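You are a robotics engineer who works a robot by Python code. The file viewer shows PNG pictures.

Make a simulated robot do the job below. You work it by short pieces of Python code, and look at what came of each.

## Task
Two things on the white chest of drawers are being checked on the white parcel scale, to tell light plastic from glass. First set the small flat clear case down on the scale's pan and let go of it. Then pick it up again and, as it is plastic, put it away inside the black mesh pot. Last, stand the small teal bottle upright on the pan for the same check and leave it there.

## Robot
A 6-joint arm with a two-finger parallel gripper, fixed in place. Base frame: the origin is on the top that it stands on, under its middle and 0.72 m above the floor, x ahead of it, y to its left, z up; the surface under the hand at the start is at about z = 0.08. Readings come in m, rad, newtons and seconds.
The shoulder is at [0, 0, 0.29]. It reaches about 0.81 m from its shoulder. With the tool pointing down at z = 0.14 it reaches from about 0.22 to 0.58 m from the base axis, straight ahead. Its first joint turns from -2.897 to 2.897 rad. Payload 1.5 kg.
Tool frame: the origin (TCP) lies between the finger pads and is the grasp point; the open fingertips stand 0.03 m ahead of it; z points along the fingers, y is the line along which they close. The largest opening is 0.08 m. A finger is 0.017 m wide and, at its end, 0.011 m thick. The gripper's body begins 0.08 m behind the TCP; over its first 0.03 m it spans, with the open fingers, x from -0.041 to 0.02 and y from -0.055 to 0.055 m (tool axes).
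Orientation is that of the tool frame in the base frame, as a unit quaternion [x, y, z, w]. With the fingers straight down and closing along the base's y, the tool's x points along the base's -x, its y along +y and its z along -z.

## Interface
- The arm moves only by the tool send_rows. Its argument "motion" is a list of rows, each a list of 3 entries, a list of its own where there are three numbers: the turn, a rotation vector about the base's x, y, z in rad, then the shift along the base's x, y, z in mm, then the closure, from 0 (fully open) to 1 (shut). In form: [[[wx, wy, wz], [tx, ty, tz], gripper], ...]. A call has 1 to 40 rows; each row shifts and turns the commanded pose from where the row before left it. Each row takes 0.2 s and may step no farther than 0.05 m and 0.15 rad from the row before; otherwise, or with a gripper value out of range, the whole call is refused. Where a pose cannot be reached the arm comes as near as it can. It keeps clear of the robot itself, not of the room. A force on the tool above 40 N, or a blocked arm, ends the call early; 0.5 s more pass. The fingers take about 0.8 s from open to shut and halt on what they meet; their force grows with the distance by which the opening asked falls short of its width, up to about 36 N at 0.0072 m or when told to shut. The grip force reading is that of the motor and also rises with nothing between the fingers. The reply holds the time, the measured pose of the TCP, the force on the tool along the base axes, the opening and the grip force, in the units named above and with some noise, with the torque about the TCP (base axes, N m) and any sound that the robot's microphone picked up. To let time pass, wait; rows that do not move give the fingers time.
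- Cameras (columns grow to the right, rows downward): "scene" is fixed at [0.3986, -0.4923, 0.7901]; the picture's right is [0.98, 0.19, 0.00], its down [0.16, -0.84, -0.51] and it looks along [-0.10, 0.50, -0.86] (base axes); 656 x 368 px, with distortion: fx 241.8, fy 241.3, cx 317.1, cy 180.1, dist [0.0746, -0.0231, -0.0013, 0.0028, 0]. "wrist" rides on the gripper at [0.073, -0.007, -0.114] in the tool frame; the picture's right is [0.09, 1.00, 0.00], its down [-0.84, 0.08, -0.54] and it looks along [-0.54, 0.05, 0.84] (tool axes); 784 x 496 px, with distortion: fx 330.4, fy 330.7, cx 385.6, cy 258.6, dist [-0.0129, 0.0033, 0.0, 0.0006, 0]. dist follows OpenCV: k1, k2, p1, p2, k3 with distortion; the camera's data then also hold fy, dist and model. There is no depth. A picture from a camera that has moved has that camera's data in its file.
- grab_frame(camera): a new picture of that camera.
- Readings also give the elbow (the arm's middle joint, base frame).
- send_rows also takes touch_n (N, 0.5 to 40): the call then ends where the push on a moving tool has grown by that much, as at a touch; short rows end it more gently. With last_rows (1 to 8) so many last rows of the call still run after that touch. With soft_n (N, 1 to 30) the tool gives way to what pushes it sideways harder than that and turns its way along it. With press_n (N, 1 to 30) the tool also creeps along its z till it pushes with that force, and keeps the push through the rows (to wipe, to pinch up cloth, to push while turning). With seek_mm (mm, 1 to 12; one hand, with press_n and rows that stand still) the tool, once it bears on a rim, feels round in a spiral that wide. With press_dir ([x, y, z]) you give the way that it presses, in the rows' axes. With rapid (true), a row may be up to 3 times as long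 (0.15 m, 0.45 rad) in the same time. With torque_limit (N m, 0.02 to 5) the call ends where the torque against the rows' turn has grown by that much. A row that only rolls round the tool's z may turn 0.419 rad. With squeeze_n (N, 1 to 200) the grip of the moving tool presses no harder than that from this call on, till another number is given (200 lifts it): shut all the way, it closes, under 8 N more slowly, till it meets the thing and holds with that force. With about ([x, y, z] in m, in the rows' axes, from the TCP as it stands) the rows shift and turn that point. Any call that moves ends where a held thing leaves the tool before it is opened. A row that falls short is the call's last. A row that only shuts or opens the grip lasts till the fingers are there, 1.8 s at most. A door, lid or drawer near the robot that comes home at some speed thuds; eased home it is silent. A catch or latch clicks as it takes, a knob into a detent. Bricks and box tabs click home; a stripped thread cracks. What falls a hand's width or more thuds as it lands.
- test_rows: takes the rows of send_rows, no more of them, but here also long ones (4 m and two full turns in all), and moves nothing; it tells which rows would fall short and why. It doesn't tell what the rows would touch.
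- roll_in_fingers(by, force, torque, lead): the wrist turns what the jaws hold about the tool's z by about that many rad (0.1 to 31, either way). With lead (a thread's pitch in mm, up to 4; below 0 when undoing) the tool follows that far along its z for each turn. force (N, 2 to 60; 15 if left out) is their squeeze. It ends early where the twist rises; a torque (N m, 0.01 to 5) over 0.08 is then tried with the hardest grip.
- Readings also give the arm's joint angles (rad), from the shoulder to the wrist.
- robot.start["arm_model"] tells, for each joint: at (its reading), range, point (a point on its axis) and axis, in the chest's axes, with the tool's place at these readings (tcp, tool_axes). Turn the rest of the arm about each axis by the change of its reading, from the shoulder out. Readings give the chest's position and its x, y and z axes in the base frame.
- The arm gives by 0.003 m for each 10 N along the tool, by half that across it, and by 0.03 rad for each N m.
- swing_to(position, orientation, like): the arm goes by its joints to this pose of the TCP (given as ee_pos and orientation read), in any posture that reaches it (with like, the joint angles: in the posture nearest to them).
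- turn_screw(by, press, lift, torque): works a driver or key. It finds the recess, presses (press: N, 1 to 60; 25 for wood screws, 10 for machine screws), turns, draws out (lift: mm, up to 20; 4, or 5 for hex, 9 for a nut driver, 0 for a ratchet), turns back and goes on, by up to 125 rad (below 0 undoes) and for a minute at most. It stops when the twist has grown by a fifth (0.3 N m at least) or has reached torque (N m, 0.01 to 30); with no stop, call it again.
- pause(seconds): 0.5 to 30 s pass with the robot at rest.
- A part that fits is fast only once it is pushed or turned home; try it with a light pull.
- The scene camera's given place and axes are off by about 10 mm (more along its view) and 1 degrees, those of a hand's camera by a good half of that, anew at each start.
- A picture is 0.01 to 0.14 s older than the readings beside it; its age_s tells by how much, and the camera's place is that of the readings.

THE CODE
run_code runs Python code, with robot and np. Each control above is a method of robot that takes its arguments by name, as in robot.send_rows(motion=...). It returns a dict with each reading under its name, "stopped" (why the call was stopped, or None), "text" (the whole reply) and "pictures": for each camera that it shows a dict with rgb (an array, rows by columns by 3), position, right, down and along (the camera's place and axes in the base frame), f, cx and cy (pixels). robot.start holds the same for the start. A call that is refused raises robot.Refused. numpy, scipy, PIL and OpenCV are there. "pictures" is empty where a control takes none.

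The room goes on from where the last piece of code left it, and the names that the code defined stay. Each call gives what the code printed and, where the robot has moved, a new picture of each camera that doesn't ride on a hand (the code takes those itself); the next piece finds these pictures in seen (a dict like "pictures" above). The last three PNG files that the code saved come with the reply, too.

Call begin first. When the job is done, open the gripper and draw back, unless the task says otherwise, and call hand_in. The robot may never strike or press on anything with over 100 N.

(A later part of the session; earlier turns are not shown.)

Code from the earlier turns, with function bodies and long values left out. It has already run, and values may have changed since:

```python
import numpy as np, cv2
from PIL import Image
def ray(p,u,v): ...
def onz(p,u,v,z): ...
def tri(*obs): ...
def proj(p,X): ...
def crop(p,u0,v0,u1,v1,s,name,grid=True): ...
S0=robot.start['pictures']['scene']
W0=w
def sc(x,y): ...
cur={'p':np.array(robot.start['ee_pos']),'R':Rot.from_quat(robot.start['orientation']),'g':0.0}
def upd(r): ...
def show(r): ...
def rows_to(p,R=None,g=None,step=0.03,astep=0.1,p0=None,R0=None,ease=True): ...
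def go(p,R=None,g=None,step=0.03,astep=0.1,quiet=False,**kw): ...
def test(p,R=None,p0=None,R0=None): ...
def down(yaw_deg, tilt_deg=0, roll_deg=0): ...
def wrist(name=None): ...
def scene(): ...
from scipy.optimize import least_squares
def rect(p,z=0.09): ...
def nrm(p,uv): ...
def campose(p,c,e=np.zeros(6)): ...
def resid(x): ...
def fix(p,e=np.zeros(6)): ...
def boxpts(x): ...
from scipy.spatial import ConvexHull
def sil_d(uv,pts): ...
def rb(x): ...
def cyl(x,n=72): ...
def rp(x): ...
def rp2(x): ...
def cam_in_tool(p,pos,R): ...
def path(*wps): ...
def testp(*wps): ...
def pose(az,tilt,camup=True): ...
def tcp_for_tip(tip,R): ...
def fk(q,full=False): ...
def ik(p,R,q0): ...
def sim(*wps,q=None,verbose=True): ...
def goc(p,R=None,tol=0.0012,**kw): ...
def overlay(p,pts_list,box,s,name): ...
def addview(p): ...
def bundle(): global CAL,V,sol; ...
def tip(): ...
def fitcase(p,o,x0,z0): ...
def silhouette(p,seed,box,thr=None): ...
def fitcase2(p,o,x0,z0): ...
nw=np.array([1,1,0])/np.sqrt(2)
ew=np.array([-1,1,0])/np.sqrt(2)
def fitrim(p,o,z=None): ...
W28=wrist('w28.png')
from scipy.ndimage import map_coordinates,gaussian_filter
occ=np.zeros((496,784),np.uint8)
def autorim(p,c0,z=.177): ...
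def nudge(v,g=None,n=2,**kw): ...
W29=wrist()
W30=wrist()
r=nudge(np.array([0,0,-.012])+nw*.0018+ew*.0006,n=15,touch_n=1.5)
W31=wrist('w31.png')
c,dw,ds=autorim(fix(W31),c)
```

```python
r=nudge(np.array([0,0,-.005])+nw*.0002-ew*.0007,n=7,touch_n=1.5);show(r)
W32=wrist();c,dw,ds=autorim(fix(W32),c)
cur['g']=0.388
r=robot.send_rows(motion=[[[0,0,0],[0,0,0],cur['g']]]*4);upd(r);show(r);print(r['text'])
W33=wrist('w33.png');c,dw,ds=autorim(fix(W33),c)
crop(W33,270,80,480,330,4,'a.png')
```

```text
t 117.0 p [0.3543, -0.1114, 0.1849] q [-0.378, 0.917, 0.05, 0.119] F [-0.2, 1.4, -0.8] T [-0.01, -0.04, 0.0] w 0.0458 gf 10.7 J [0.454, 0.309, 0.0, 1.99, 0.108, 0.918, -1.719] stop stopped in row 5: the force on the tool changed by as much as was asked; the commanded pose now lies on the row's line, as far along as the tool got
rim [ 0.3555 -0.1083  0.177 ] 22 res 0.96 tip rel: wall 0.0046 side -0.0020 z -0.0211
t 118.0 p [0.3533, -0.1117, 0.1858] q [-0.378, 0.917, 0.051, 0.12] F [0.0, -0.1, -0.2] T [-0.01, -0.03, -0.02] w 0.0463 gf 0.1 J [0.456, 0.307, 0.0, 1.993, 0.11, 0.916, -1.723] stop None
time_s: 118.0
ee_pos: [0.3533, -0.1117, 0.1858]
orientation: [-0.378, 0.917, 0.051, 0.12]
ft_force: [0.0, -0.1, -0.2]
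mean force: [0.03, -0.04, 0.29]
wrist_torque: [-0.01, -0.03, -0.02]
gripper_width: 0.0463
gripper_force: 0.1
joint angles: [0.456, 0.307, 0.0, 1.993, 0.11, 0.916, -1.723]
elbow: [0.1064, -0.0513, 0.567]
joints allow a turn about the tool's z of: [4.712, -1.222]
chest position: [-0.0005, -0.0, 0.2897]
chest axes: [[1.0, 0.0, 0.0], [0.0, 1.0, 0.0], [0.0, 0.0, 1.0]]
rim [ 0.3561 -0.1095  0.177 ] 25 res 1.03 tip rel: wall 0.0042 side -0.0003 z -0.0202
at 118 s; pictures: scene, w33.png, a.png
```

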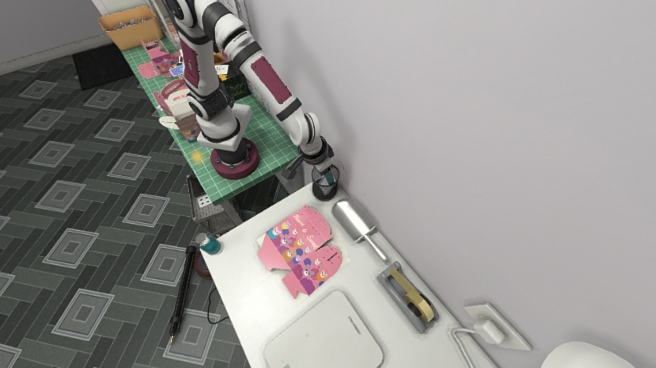

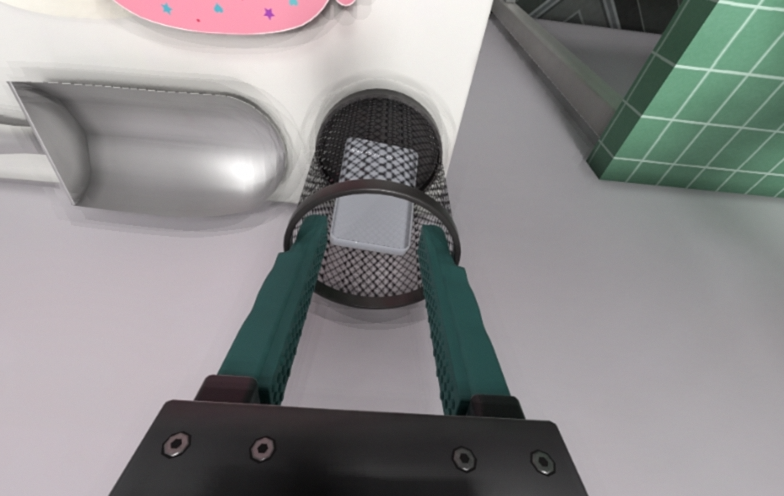

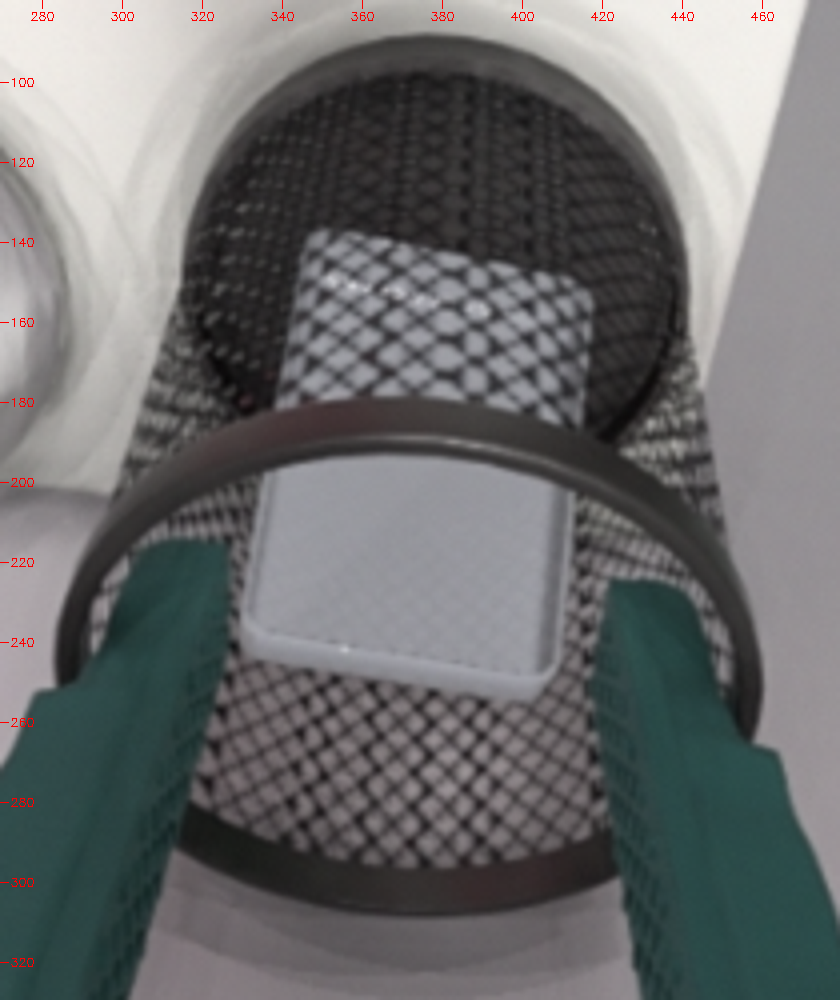

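```python
cur['g']=0.53
r=robot.send_rows(motion=[[[0,0,0],[0,0,0],cur['g']]]*4);upd(r);show(r)
W34=wrist()
if r['gripper_width']<0.042 and r['gripper_force']<2:
    r=nudge(np.array([0,0,.012])-nw*.003,n=8);show(r)
    W35=wrist();c,dw,ds=autorim(fix(W35),c)
    r=nudge(np.array([0,0,.02])-nw*.004,n=6);show(r)
    W36=wrist('w36.png')
crop(W34,270,80,480,330,4,'a.png')
```

```text
t 119.2 p [0.3533, -0.1117, 0.1857] q [-0.378, 0.917, 0.051, 0.12] F [1.4, 0.1, 0.7] T [-0.03, 0.0, 0.01] w 0.0379 gf 0.1 J [0.456, 0.307, 0.0, 1.993, 0.11, 0.916, -1.723] stop None
t 121.1 p [0.3527, -0.1142, 0.1966] q [-0.378, 0.917, 0.051, 0.12] F [-0.3, 0.9, -0.5] T [-0.01, 0.04, 0.01] w 0.0379 gf 0.1 J [0.464, 0.284, 0.0, 1.976, 0.084, 0.965, -1.726] stop None
rim [ 0.3563 -0.1088  0.177 ] 28 res 1.00 tip rel: wall 0.0014 side -0.0019 z -0.0094
t 122.7 p [0.35, -0.1179, 0.2183] q [-0.378, 0.917, 0.05, 0.12] F [-0.5, -0.3, 0.2] T [-0.04, 0.0, 0.02] w 0.0379 gf 0.1 J [0.476, 0.244, 0.0, 1.95, 0.042, 1.044, -1.735] stop None
at 123 s; pictures: scene, w36.png, a.png
```

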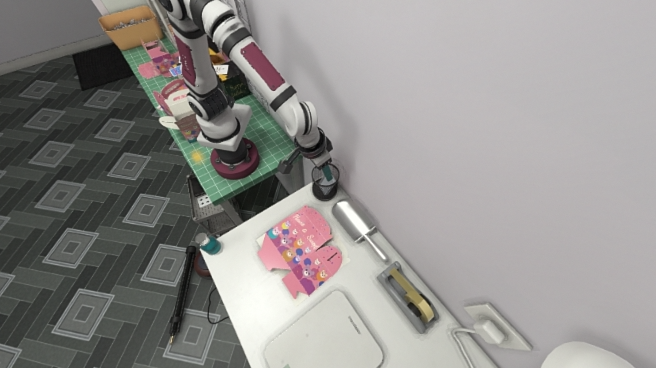

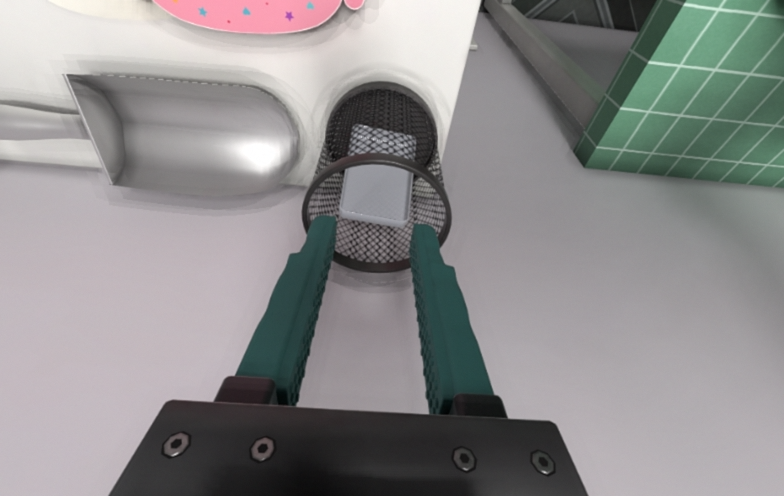

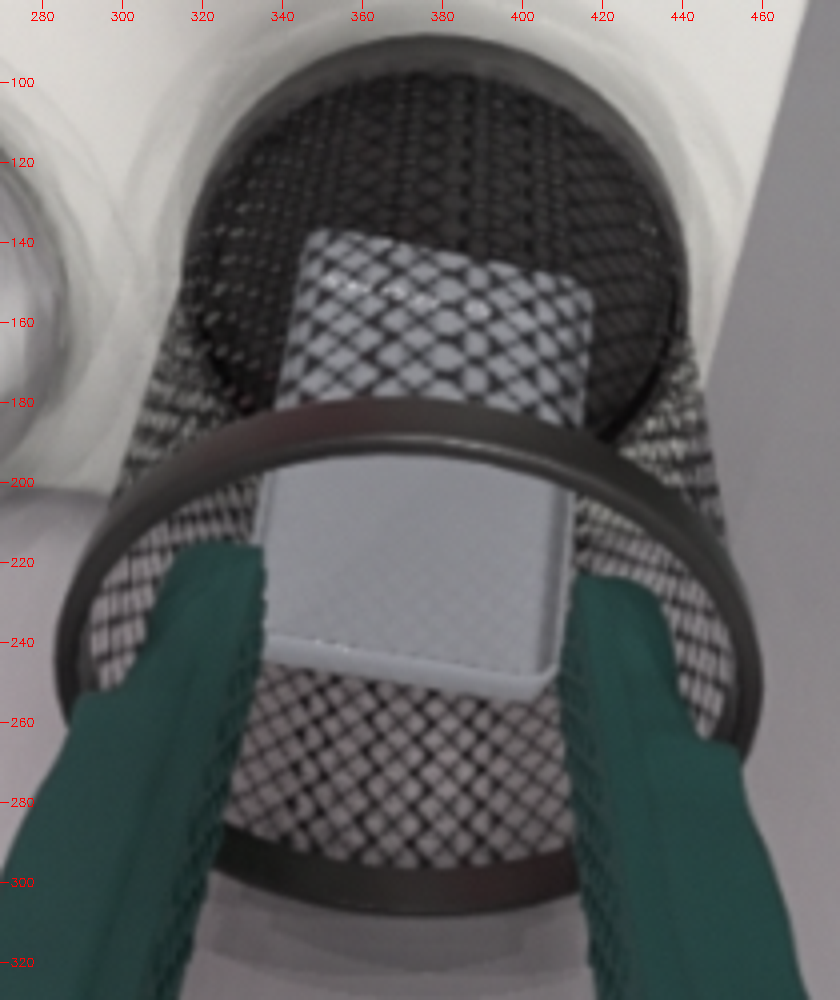

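```python
r=nudge(np.array([0,0,.05])-nw*.03,n=5);show(r)
W37=wrist('w37.png')
RB=pose(-24,28,False)
bot=np.array([.077,-.347,.115])
pre=bot-RB.apply([0,0,.125])
wps=[([.26,-.24,.31],down(20,-10)),([.14,-.33,.31],pose(-24,10,False)),(pre+[0,0,.03],RB),(pre,RB),(bot,RB),(bot+[0,0,.07],RB),([.25,-.43,.19],RB),([.418,-.518,.17],RB),([.418,-.518,.134],RB)]
sim(*wps);testp(*wps)
```

```text
t 124.1 p [0.3266, -0.1389, 0.2667] q [-0.378, 0.917, 0.05, 0.12] F [0.0, 1.2, -0.1] T [-0.03, 0.04, 0.0] w 0.0379 gf 0.1 J [0.562, 0.148, 0.0, 1.883, -0.056, 1.257, -1.829] stop None
q [ 0.85  0.11  1.76 -0.24  1.44 -1.67] err 0.0000 minlim 0.68(j3) min|j5| 1.26 maxstep 0.05 wrist [ 0.223 -0.253  0.532]
q [ 1.25  0.08  1.79 -0.24  1.36 -1.27] err 0.0000 minlim 0.76(j3) min|j5| 1.36 maxstep 0.05 wrist [ 0.104 -0.314  0.532]
q [ 1.83  0.04  2.13  0.29  1.14 -2.06] err 0.0000 minlim 0.43(j3) min|j5| 1.13 maxstep 0.16 wrist [-0.073 -0.28   0.454]
q [ 1.83  0.1   2.19  0.37  1.03 -2.11] err 0.0000 minlim 0.37(j3) min|j5| 1.03 maxstep 0.06 wrist [-0.073 -0.28   0.424]
q [ 1.64  0.43  2.25  0.89  0.62 -2.32] err 0.0000 minlim 0.31(j3) min|j5| 0.62 maxstep 0.11 wrist [-0.02  -0.304  0.314]
q [ 1.64  0.23  2.19  0.56  0.8  -2.02] err 0.0000 minlim 0.32(j3) min|j5| 0.62 maxstep 0.13 wrist [-0.02  -0.304  0.384]
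q [ 1.19  0.52  1.7   0.39  0.74 -1.39] err 0.0000 minlim 0.37(j3) min|j5| 0.72 maxstep 0.07 wrist [ 0.153 -0.387  0.389]
q [ 0.98  1.22  0.45 -0.06  1.26 -0.99] err 0.0000 minlim 0.41(j3) min|j5| 0.74 maxstep 0.31 wrist [ 0.321 -0.475  0.369]
q [ 0.98  1.24  0.54 -0.    1.13 -0.99] err 0.0000 minlim 0.41(j3) min|j5| 1.13 maxstep 0.07 wrist [ 0.321 -0.475  0.333]
every row is in reach
at 124 s; pictures: scene, w37.png
```

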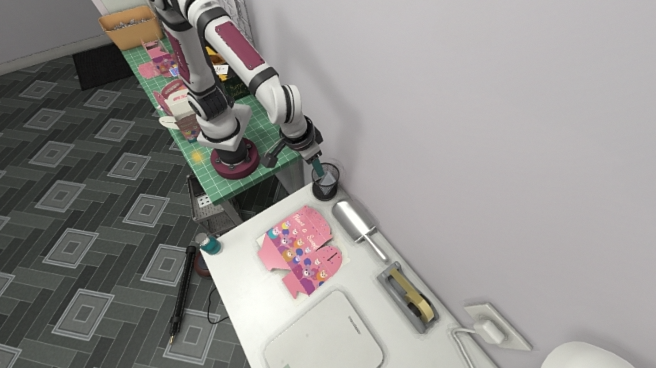

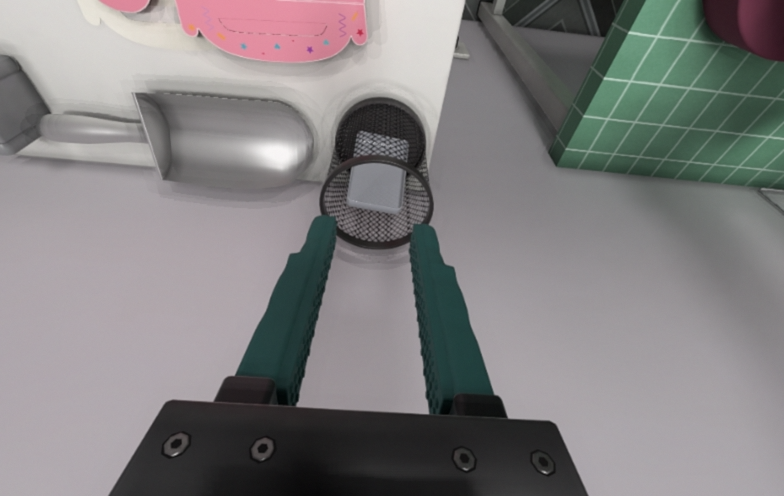

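```python
r=go(*wps[0],g=0.0,step=.02,astep=.08,quiet=True)
r=go(*wps[1],step=.02,astep=.08,quiet=True);W38=wrist()
r=go(*wps[2],step=.015,astep=.06,quiet=True);W39=wrist()
r=goc(*wps[3],step=.01);W40=wrist('w40.png')
def botpts(x):
    cx,cy,rb_,hb,rc,ht=x;t=np.linspace(0,2*np.pi,48,endpoint=False)
    ring=lambda r_,z: np.c_[cx+r_*np.cos(t),cy+r_*np.sin(t),np.full(48,z)]
    return ring(rb_,.08),ring(rb_,.08+hb),ring(rc,.08+ht)
overlay(fix(W40),botpts([.077,-.347,.0195,.045,.0145,.085]),(300,30,460,250),5,'a.png')
overlay(fix(W39),botpts([.077,-.347,.0195,.045,.0145,.085]),(300,0,460,220),5,'b.png')
```

```text
t 134.3 p [0.0246, -0.3236, 0.2256] q [0.205, 0.948, -0.048, 0.237] F [0.7, 0.1, -0.8] T [-0.05, 0.06, 0.0] w 0.08 gf 0.1 J [1.82, 0.103, 0.0, 2.185, 0.37, 1.028, -2.094] stop None
at 134 s; pictures: scene, w40.png, a.png, b.png
```

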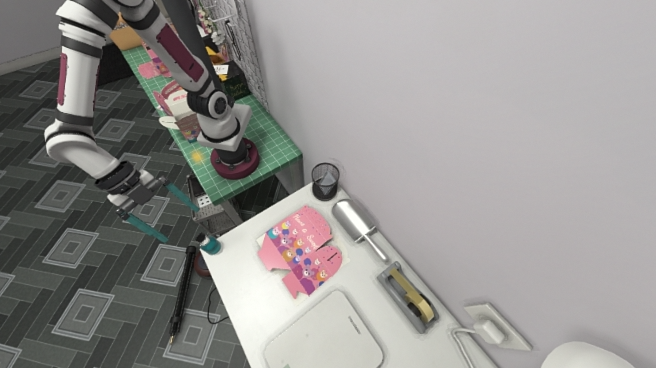

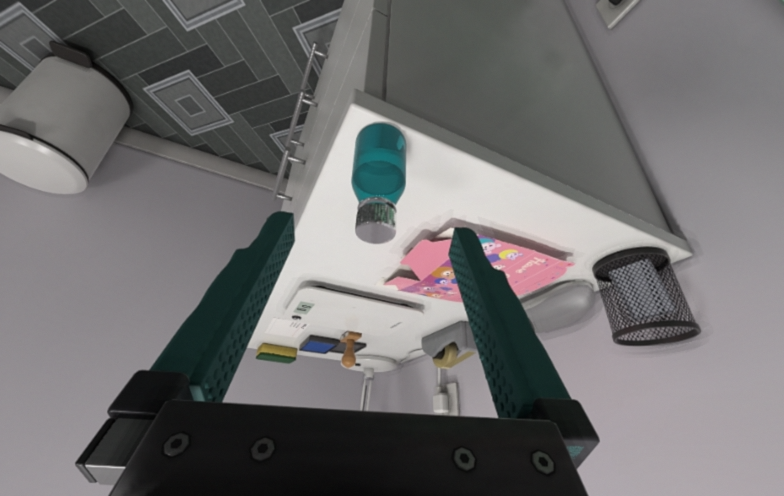

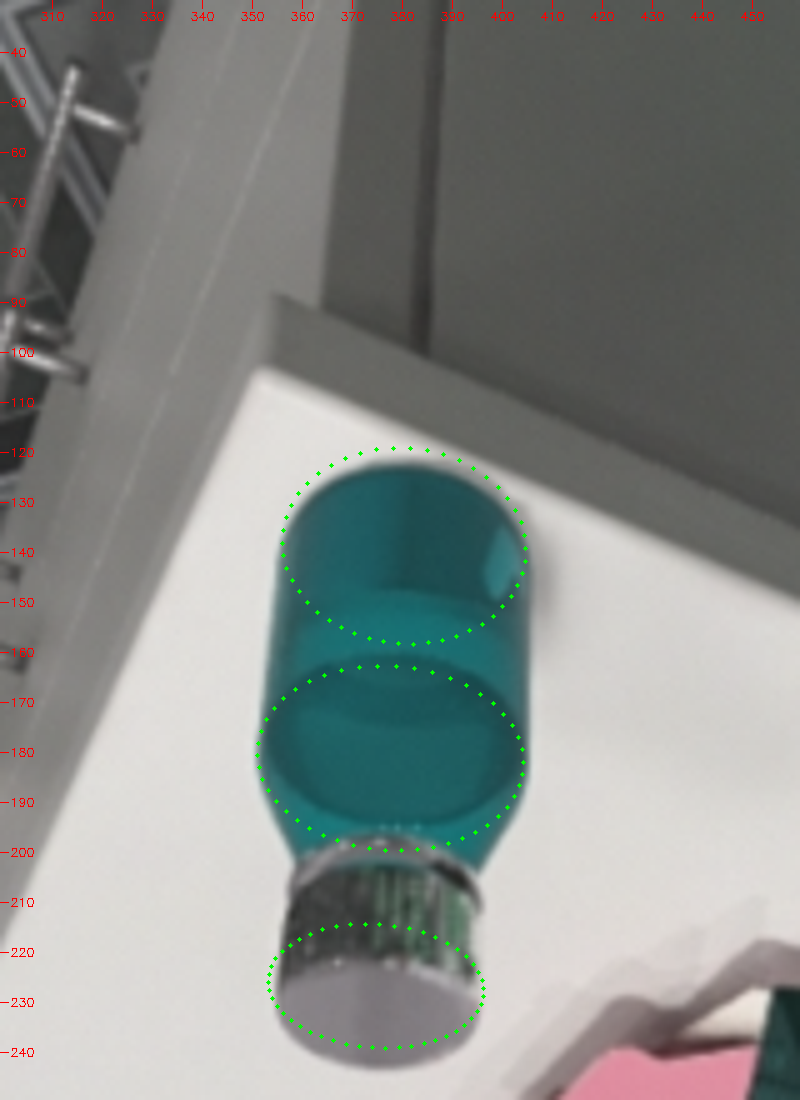

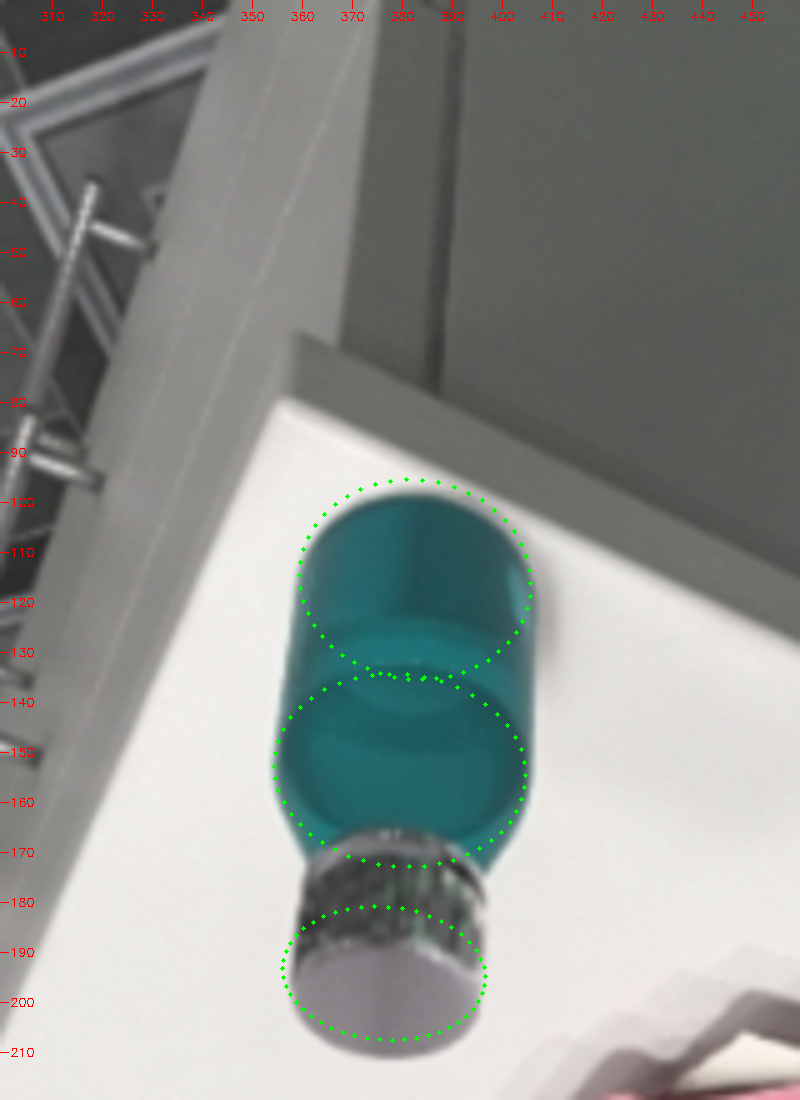

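```python
ub=np.array([np.cos(np.radians(-24)),np.sin(np.radians(-24)),0])
bax=np.array([.077,-.347,0])+ub*.002+RB.apply([0,.0003,0])
gb=bax+[0,0,.113]-RB.apply([0,0,.012])
r=goc(gb-RB.apply([0,0,.055]),RB,step=.01)
r=robot.pause(seconds=1.0);upd(r)
W41=wrist('w41.png')
overlay(fix(W41),botpts([*bax[:2],.02,.047,.0135,.087]),(280,120,470,340),5,'a.png')
```

```text
t 137.5 p [0.0498, -0.3354, 0.1724] q [0.201, 0.949, -0.05, 0.238] F [1.1, 0.5, -0.1] T [0.02, -0.01, 0.05] w 0.08 gf 0.1 J [1.731, 0.248, 0.0, 2.238, 0.592, 0.805, -2.164] stop None
at 139 s; pictures: scene, w41.png, a.png
```

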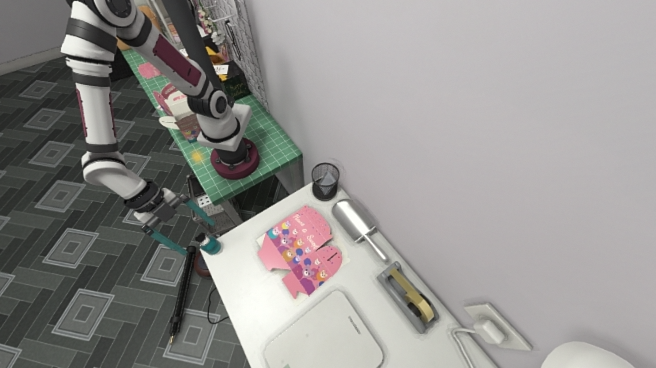

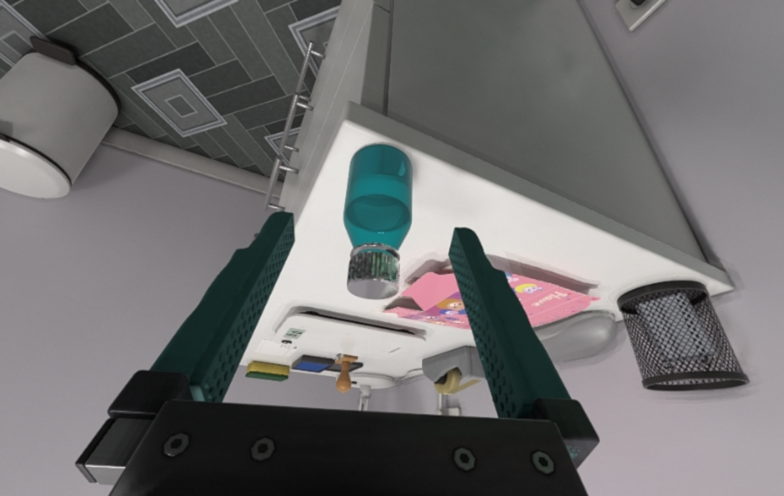

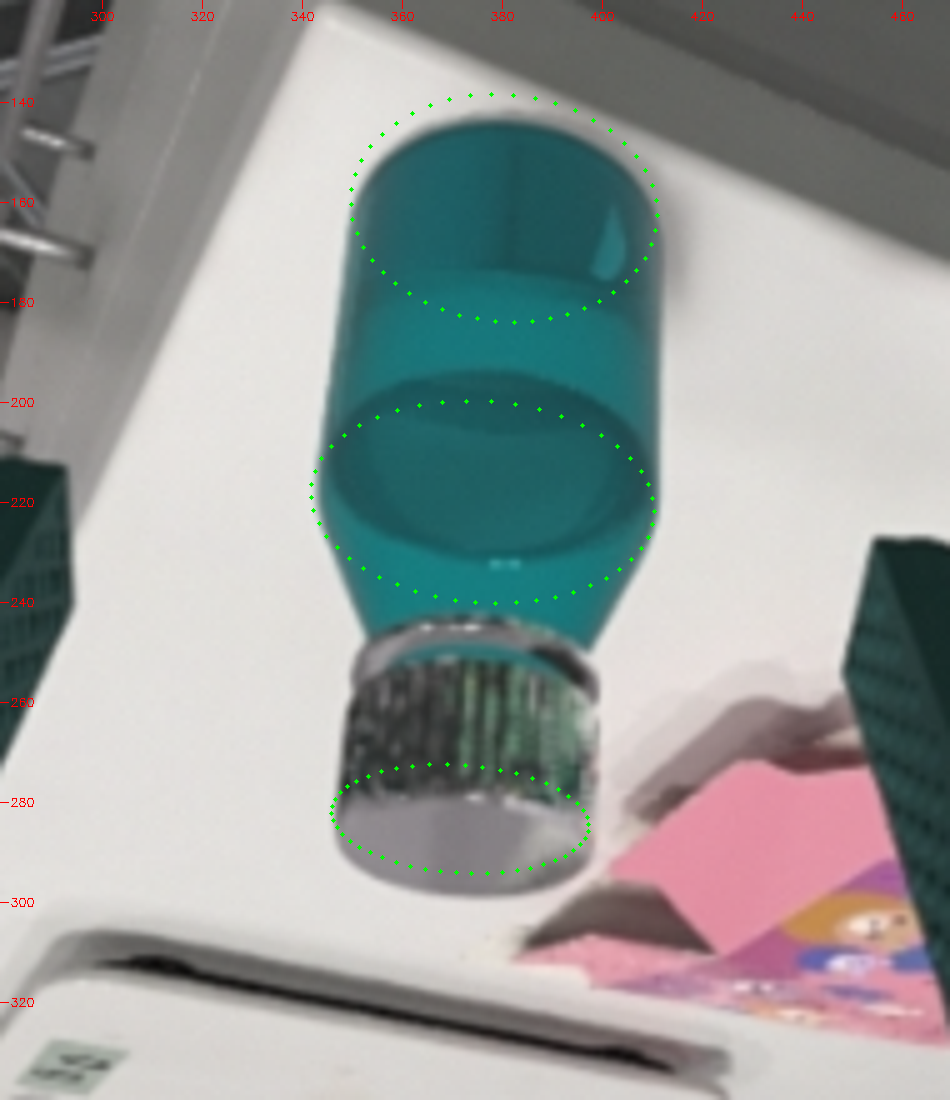

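```python
gb=gb+ub*.0015
r=go(gb,RB,step=.005,touch_n=2.5)
W42=wrist('w42.png');print(tip(),cur['p']-gb)
crop(W42,270,150,480,400,4,'a.png')
```

```text
t 141.8 p [0.0766, -0.3457, 0.1218] q [0.2, 0.95, -0.05, 0.235] F [-0.4, -0.4, 0.4] T [0.0, 0.02, -0.02] w 0.08 gf 0.2 J [1.637, 0.405, 0.0, 2.248, 0.848, 0.63, -2.281] stop None
[ 0.0894 -0.3514  0.0953] [ 0.0014  0.0002 -0.0018]
at 142 s; pictures: scene, w42.png, a.png
```

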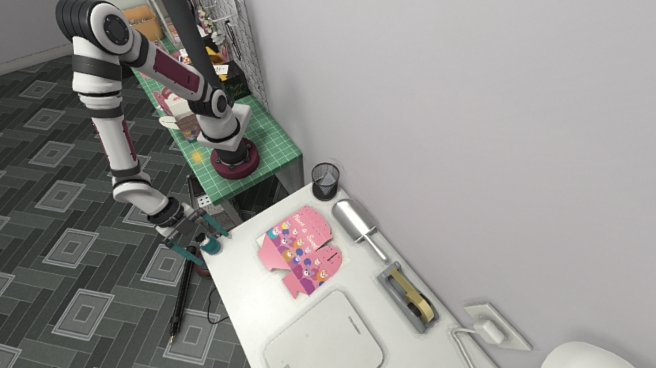

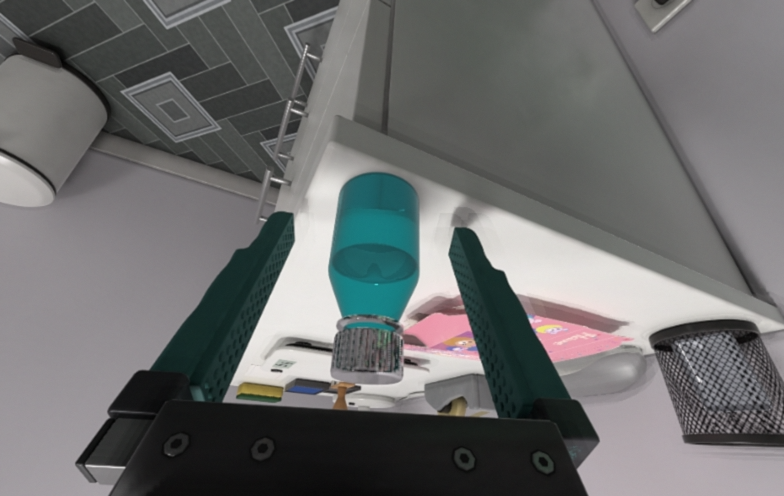

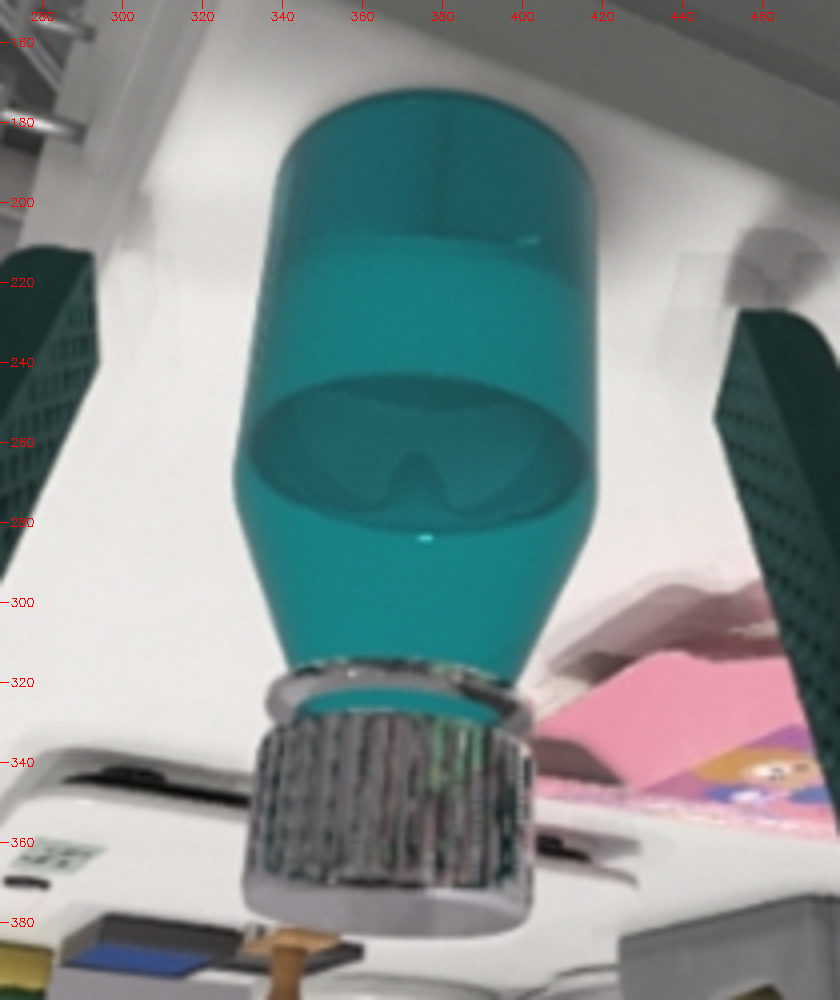

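```python
r=nudge(RB.apply([0,.001,0]),n=2)
r=robot.send_rows(motion=[[[0,0,0],[0,0,0],.38]]*2);upd(r);show(r)
W43=wrist()
cur['g']=1.0
r=robot.send_rows(motion=[[[0,0,0],[0,0,0],1.0]]*2,squeeze_n=7);upd(r);show(r)
r=robot.send_rows(motion=[[[0,0,0],[0,0,0],1.0]]*3,squeeze_n=16);upd(r);show(r)
GB=(cur['p'].copy(),cur['R']);W44=wrist()
if .034<r['gripper_width']<.045:
    r=go(cur['p']+[0,0,.015],step=.004)
W45=wrist('w45.png')
Image.fromarray(np.hstack([w_['rgb'][150:400,280:470] for w_ in(W43,W44,W45)])).resize((1710,750),Image.BICUBIC).save('a.png')
```

```text
t 144.8 p [0.0773, -0.3455, 0.1229] q [0.202, 0.95, -0.048, 0.233] F [-0.8, 0.0, 0.4] T [0.0, 0.02, 0.0] w 0.0497 gf 0.1 J [1.634, 0.401, 0.0, 2.244, 0.834, 0.632, -2.258] stop None
t 146.2 p [0.0773, -0.3455, 0.1228] q [0.202, 0.95, -0.048, 0.233] F [-0.1, 0.0, 0.6] T [0.04, 0.02, -0.01] w 0.0398 gf 7.8 J [1.634, 0.401, 0.0, 2.244, 0.834, 0.632, -2.258] stop None
t 146.9 p [0.0772, -0.3455, 0.1228] q [0.202, 0.95, -0.048, 0.233] F [-0.7, -0.5, -0.6] T [0.06, 0.03, 0.0] w 0.04 gf 14.2 J [1.634, 0.401, 0.0, 2.244, 0.834, 0.632, -2.258] stop None
t 148.6 p [0.0746, -0.345, 0.1379] q [0.202, 0.95, -0.048, 0.233] F [0.0, 0.4, -1.4] T [-0.03, 0.02, -0.02] w 0.04 gf 14.1 J [1.634, 0.36, 0.0, 2.238, 0.761, 0.665, -2.192] stop None
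at 149 s; pictures: scene, w45.png, a.png
```

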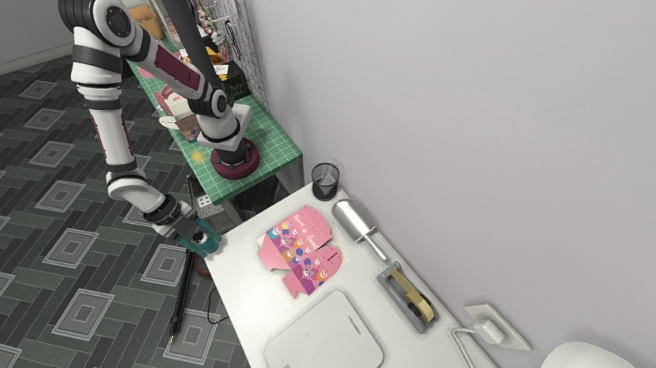

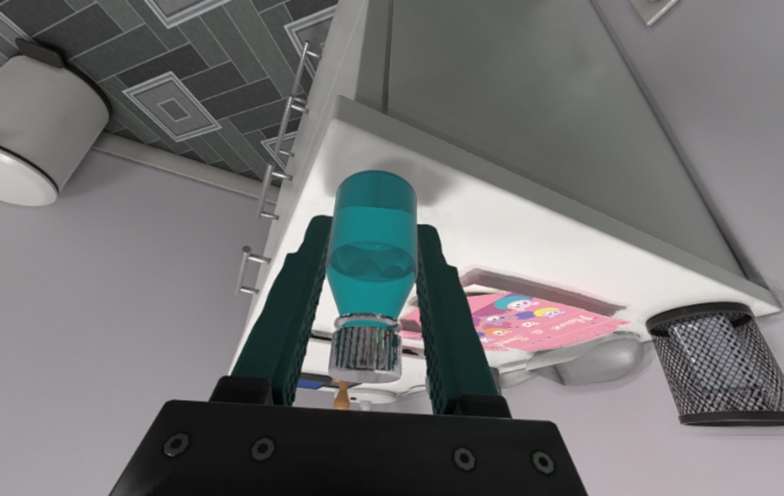

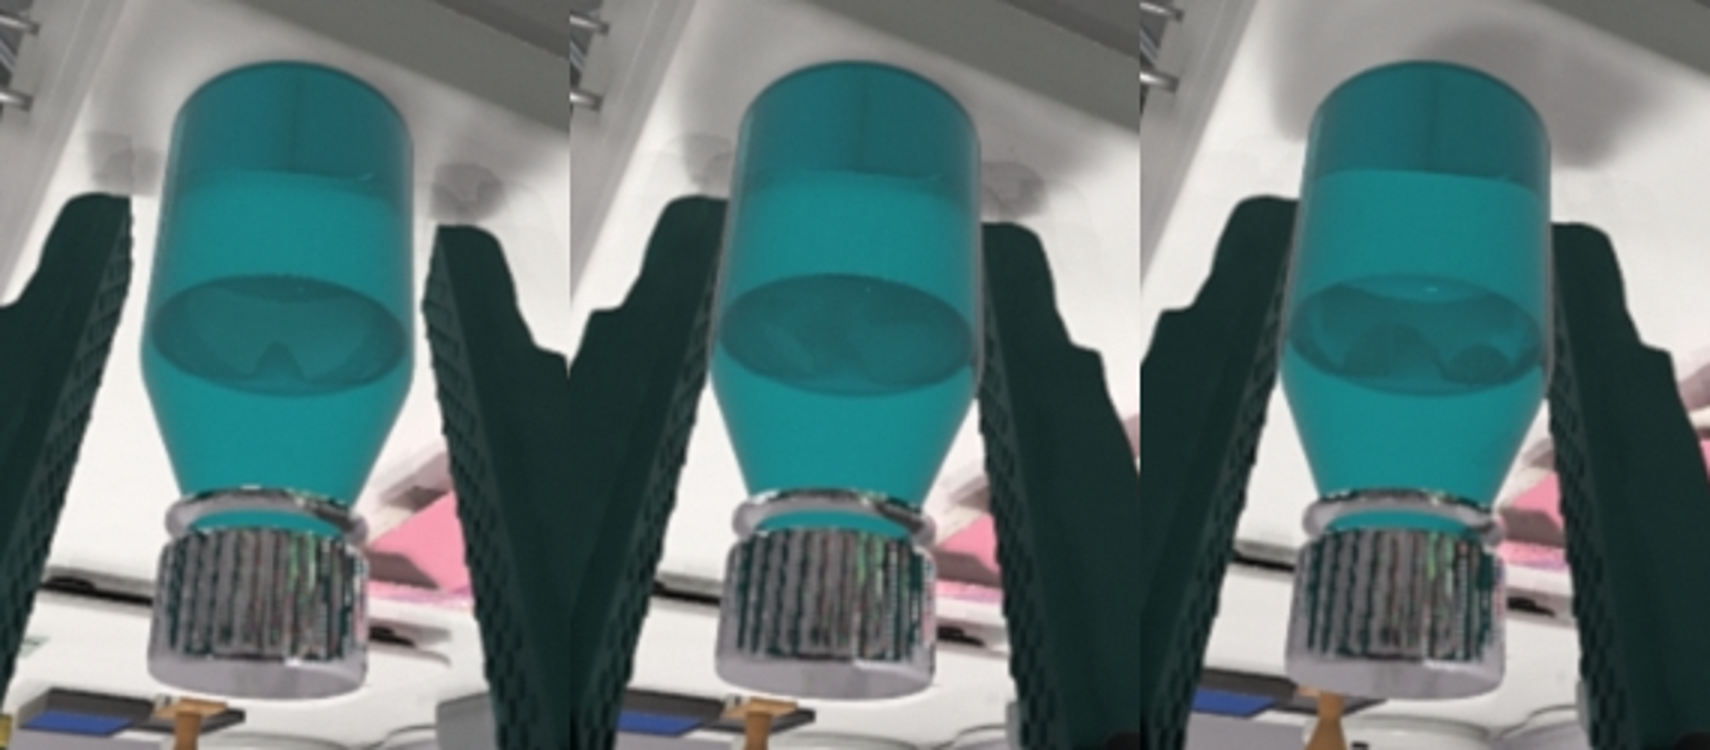

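```python
RH=GB[1]
wps=[([.078,-.346,.19],RH),([.25,-.43,.19],RH),([.40,-.505,.18],RH),([.416,-.514,.158],RH)]
sim(*wps,([.416,-.514,.14],RH))
for p_,R_ in wps[:3]:
    r=go(p_,R_,step=.014)
    if r['stopped'] or r['gripper_width']<.034: break
else:
    r=goc(*wps[3],step=.006)
W46=wrist('w46.png')
```

```text
q [ 1.63  0.22  2.19  0.52  0.82 -1.99] err 0.0000 minlim 0.33(j3) min|j5| 0.67 maxstep 0.13 wrist [-0.017 -0.304  0.389]
q [ 1.19  0.53  1.69  0.37  0.75 -1.38] err 0.0000 minlim 0.38(j3) min|j5| 0.73 maxstep 0.07 wrist [ 0.155 -0.388  0.389]
q [ 0.99  1.05  0.75  0.01  1.12 -1.01] err 0.0000 minlim 0.72(j3) min|j5| 0.75 maxstep 0.19 wrist [ 0.305 -0.463  0.379]
q [ 0.97  1.19  0.54 -0.03  1.19 -0.99] err 0.0000 minlim 0.51(j3) min|j5| 1.12 maxstep 0.12 wrist [ 0.321 -0.472  0.357]
q [ 0.97  1.2   0.58 -0.    1.13 -0.99] err 0.0000 minlim 0.51(j3) min|j5| 1.13 maxstep 0.03 wrist [ 0.321 -0.472  0.339]
t 150.0 p [0.0805, -0.3469, 0.1877] q [0.202, 0.95, -0.048, 0.233] F [0.4, 0.9, -1.2] T [0.05, -0.01, -0.01] w 0.04 gf 14.0 J [1.621, 0.223, 0.0, 2.182, 0.529, 0.81, -1.983] stop None
t 153.6 p [0.248, -0.4281, 0.1901] q [0.203, 0.95, -0.048, 0.234] F [0.2, 0.5, -0.6] T [-0.01, 0.02, 0.03] w 0.04 gf 13.9 J [1.192, 0.52, 0.0, 1.702, 0.379, 0.749, -1.384] stop None
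t 157.0 p [0.4018, -0.5073, 0.1789] q [0.203, 0.95, -0.048, 0.234] F [-0.6, 0.0, -1.3] T [-0.05, -0.01, 0.0] w 0.04 gf 14.2 J [0.988, 1.063, 0.0, 0.719, 0.002, 1.136, -1.004] stop None
t 159.8 p [0.4172, -0.5127, 0.1601] q [0.197, 0.951, -0.048, 0.231] F [0.2, 0.3, -1.1] T [-0.01, 0.01, -0.01] w 0.04 gf 13.8 J [0.972, 1.196, 0.0, 0.531, -0.044, 1.203, -0.993] stop None
at 160 s; pictures: scene, w46.png
```

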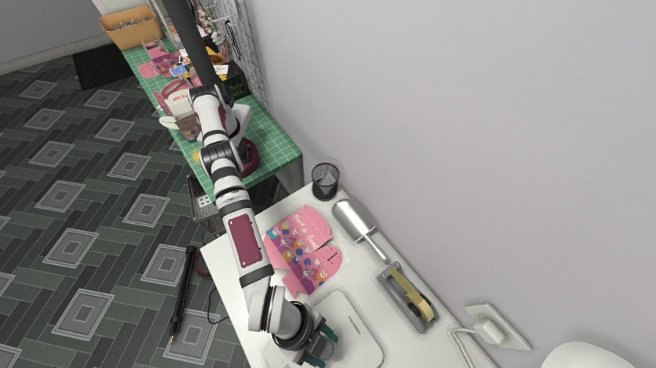

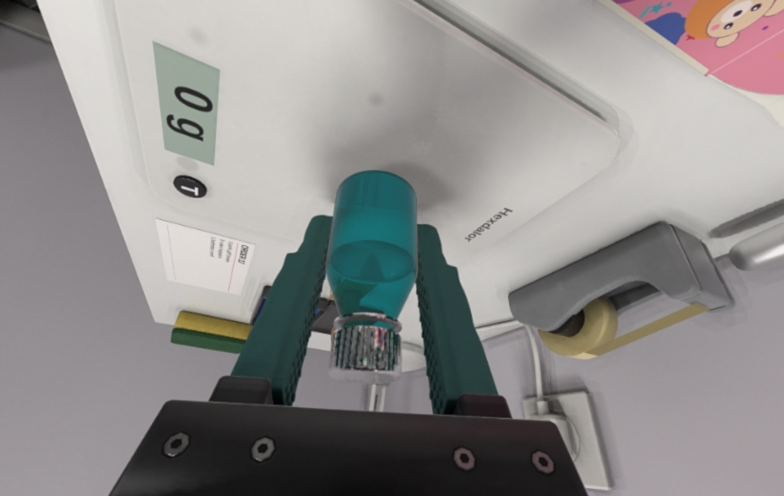

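```python
r=robot.send_rows(motion=[[[0,0,0],[0,0,-2.0],1.0]]*5+[[[0,0,0],[0,0,-0.7],1.0]]*18,touch_n=2.0);upd(r);show(r)
r=robot.pause(seconds=1.0);upd(r);print(r['text'])
W47=wrist('w47.png')
```

```text
t 163.7 p [0.4162, -0.5136, 0.1416] q [0.197, 0.952, -0.049, 0.23] F [0.3, 0.2, -1.0] T [0.02, 0.0, 0.02] w 0.04 gf 13.6 J [0.972, 1.203, 0.0, 0.576, -0.014, 1.14, -0.991] stop stopped in row 17: the force on the tool changed by as much as was asked; the commanded pose now lies on the row's line, as far along as the tool got
time_s: 164.7
ee_pos: [0.4162, -0.5136, 0.1416]
orientation: [0.197, 0.952, -0.049, 0.23]
ft_force: [-0.4, 0.2, -0.7]
mean force: [-0.06, -0.11, -0.14]
wrist_torque: [0.02, 0.02, -0.01]
gripper_width: 0.04
gripper_force: 14.2
joint angles: [0.972, 1.203, 0.0, 0.576, -0.012, 1.14, -0.991]
elbow: [0.1633, -0.2389, 0.3677]
chest position: [-0.0005, -0.0, 0.2897]
chest axes: [[1.0, 0.0, 0.0], [0.0, 1.0, 0.0], [0.0, 0.0, 1.0]]
at 165 s; pictures: scene, w47.png
```

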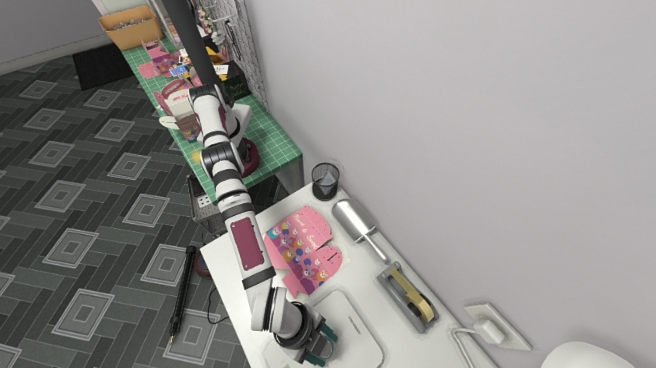

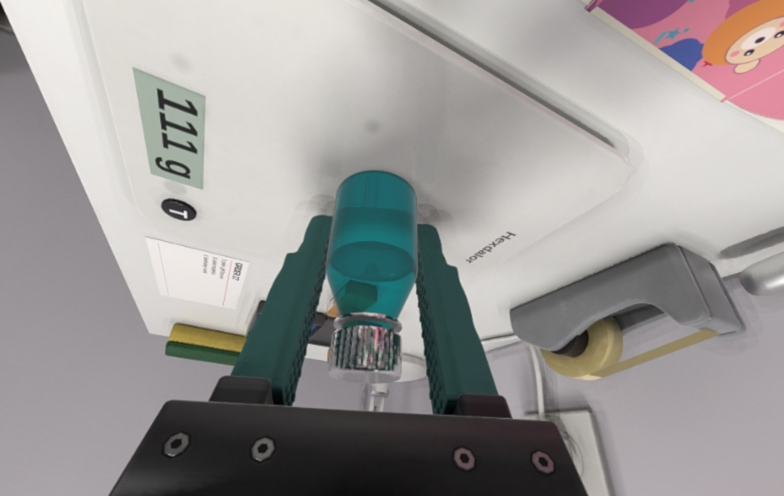

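```python
cur['g']=0.0
r=robot.send_rows(motion=[[[0,0,0],[0,0,0],.42],[[0,0,0],[0,0,0],.42],[[0,0,0],[0,0,0],0.0]]);upd(r);show(r)
r=robot.pause(seconds=1.0);upd(r)
W48=wrist('w48.png')
if r['gripper_width']>.07:
    r=go(cur['p']-cur['R'].apply([0,0,.11]),step=.01)
    r=robot.pause(seconds=2.0);upd(r)
    W49=wrist('w49.png')
```

```text
t 166.3 p [0.4162, -0.5136, 0.1415] q [0.197, 0.952, -0.049, 0.23] F [-0.2, 0.6, -0.5] T [-0.01, 0.0, -0.01] w 0.0799 gf 0.0 J [0.972, 1.203, 0.0, 0.576, -0.012, 1.14, -0.991] stop None
t 170.4 p [0.3683, -0.4935, 0.2408] q [0.197, 0.951, -0.049, 0.231] F [0.5, 0.4, 0.1] T [-0.02, 0.01, 0.0] w 0.0799 gf 0.0 J [1.023, 0.864, 0.0, 0.888, -0.012, 1.189, -1.056] stop None
at 172 s; pictures: scene, w48.png, w49.png
```

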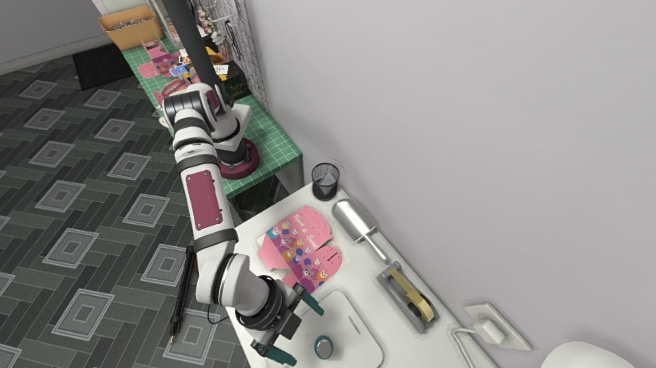

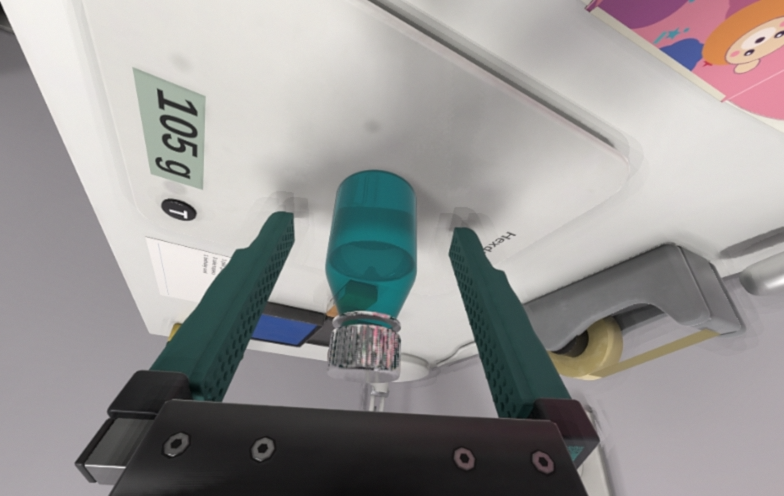

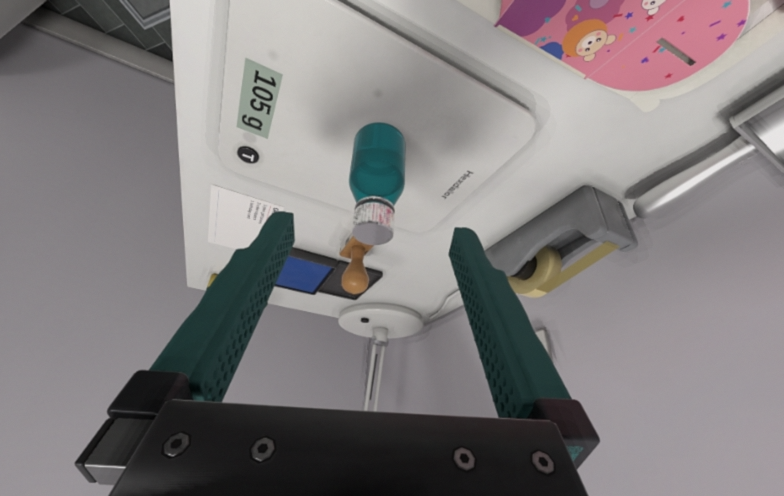

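```python
wps=[([.28,-.42,.32],pose(-15,15,False)),([.1681,-.3207,.401],down(0))]
sim(*wps)
for p_,R_ in wps: r=go(p_,R_,step=.02,astep=.06)
r=robot.pause(seconds=2.0);upd(r)
W50=wrist();S=scene()
Image.fromarray(np.hstack([W0['rgb'],W50['rgb']])).save('a.png')
Image.fromarray(np.hstack([S0['rgb'][150:368,180:450],S['rgb'][150:368,180:450]])).resize((1620,654),Image.LANCZOS).save('b.png')
```

```text
q [ 1.07  0.54  1.11 -0.26  1.56 -1.3 ] err 0.0000 minlim 0.85(j3) min|j5| 1.19 maxstep 0.06 wrist [ 0.224 -0.405  0.537]
q [ 1.09  0.18  1.33 -0.66  2.   -1.75] err 0.0000 minlim 0.87(j5) min|j5| 1.56 maxstep 0.07 wrist [ 0.168 -0.321  0.626]
t 174.5 p [0.2813, -0.4198, 0.3196] q [0.132, 0.982, -0.017, 0.131] F [0.0, -0.1, -0.2] T [0.0, 0.02, -0.01] w 0.0799 gf 0.0 J [1.063, 0.545, 0.0, 1.114, -0.258, 1.55, -1.286] stop None
t 177.1 p [0.1673, -0.3204, 0.3998] q [0.0, 1.0, 0.001, 0.002] F [-0.5, 0.4, 0.0] T [0.0, -0.04, -0.03] w 0.0799 gf 0.0 J [1.089, 0.182, 0.0, 1.333, -0.654, 1.99, -1.749] stop None
at 179 s; pictures: scene, a.png, b.png
```

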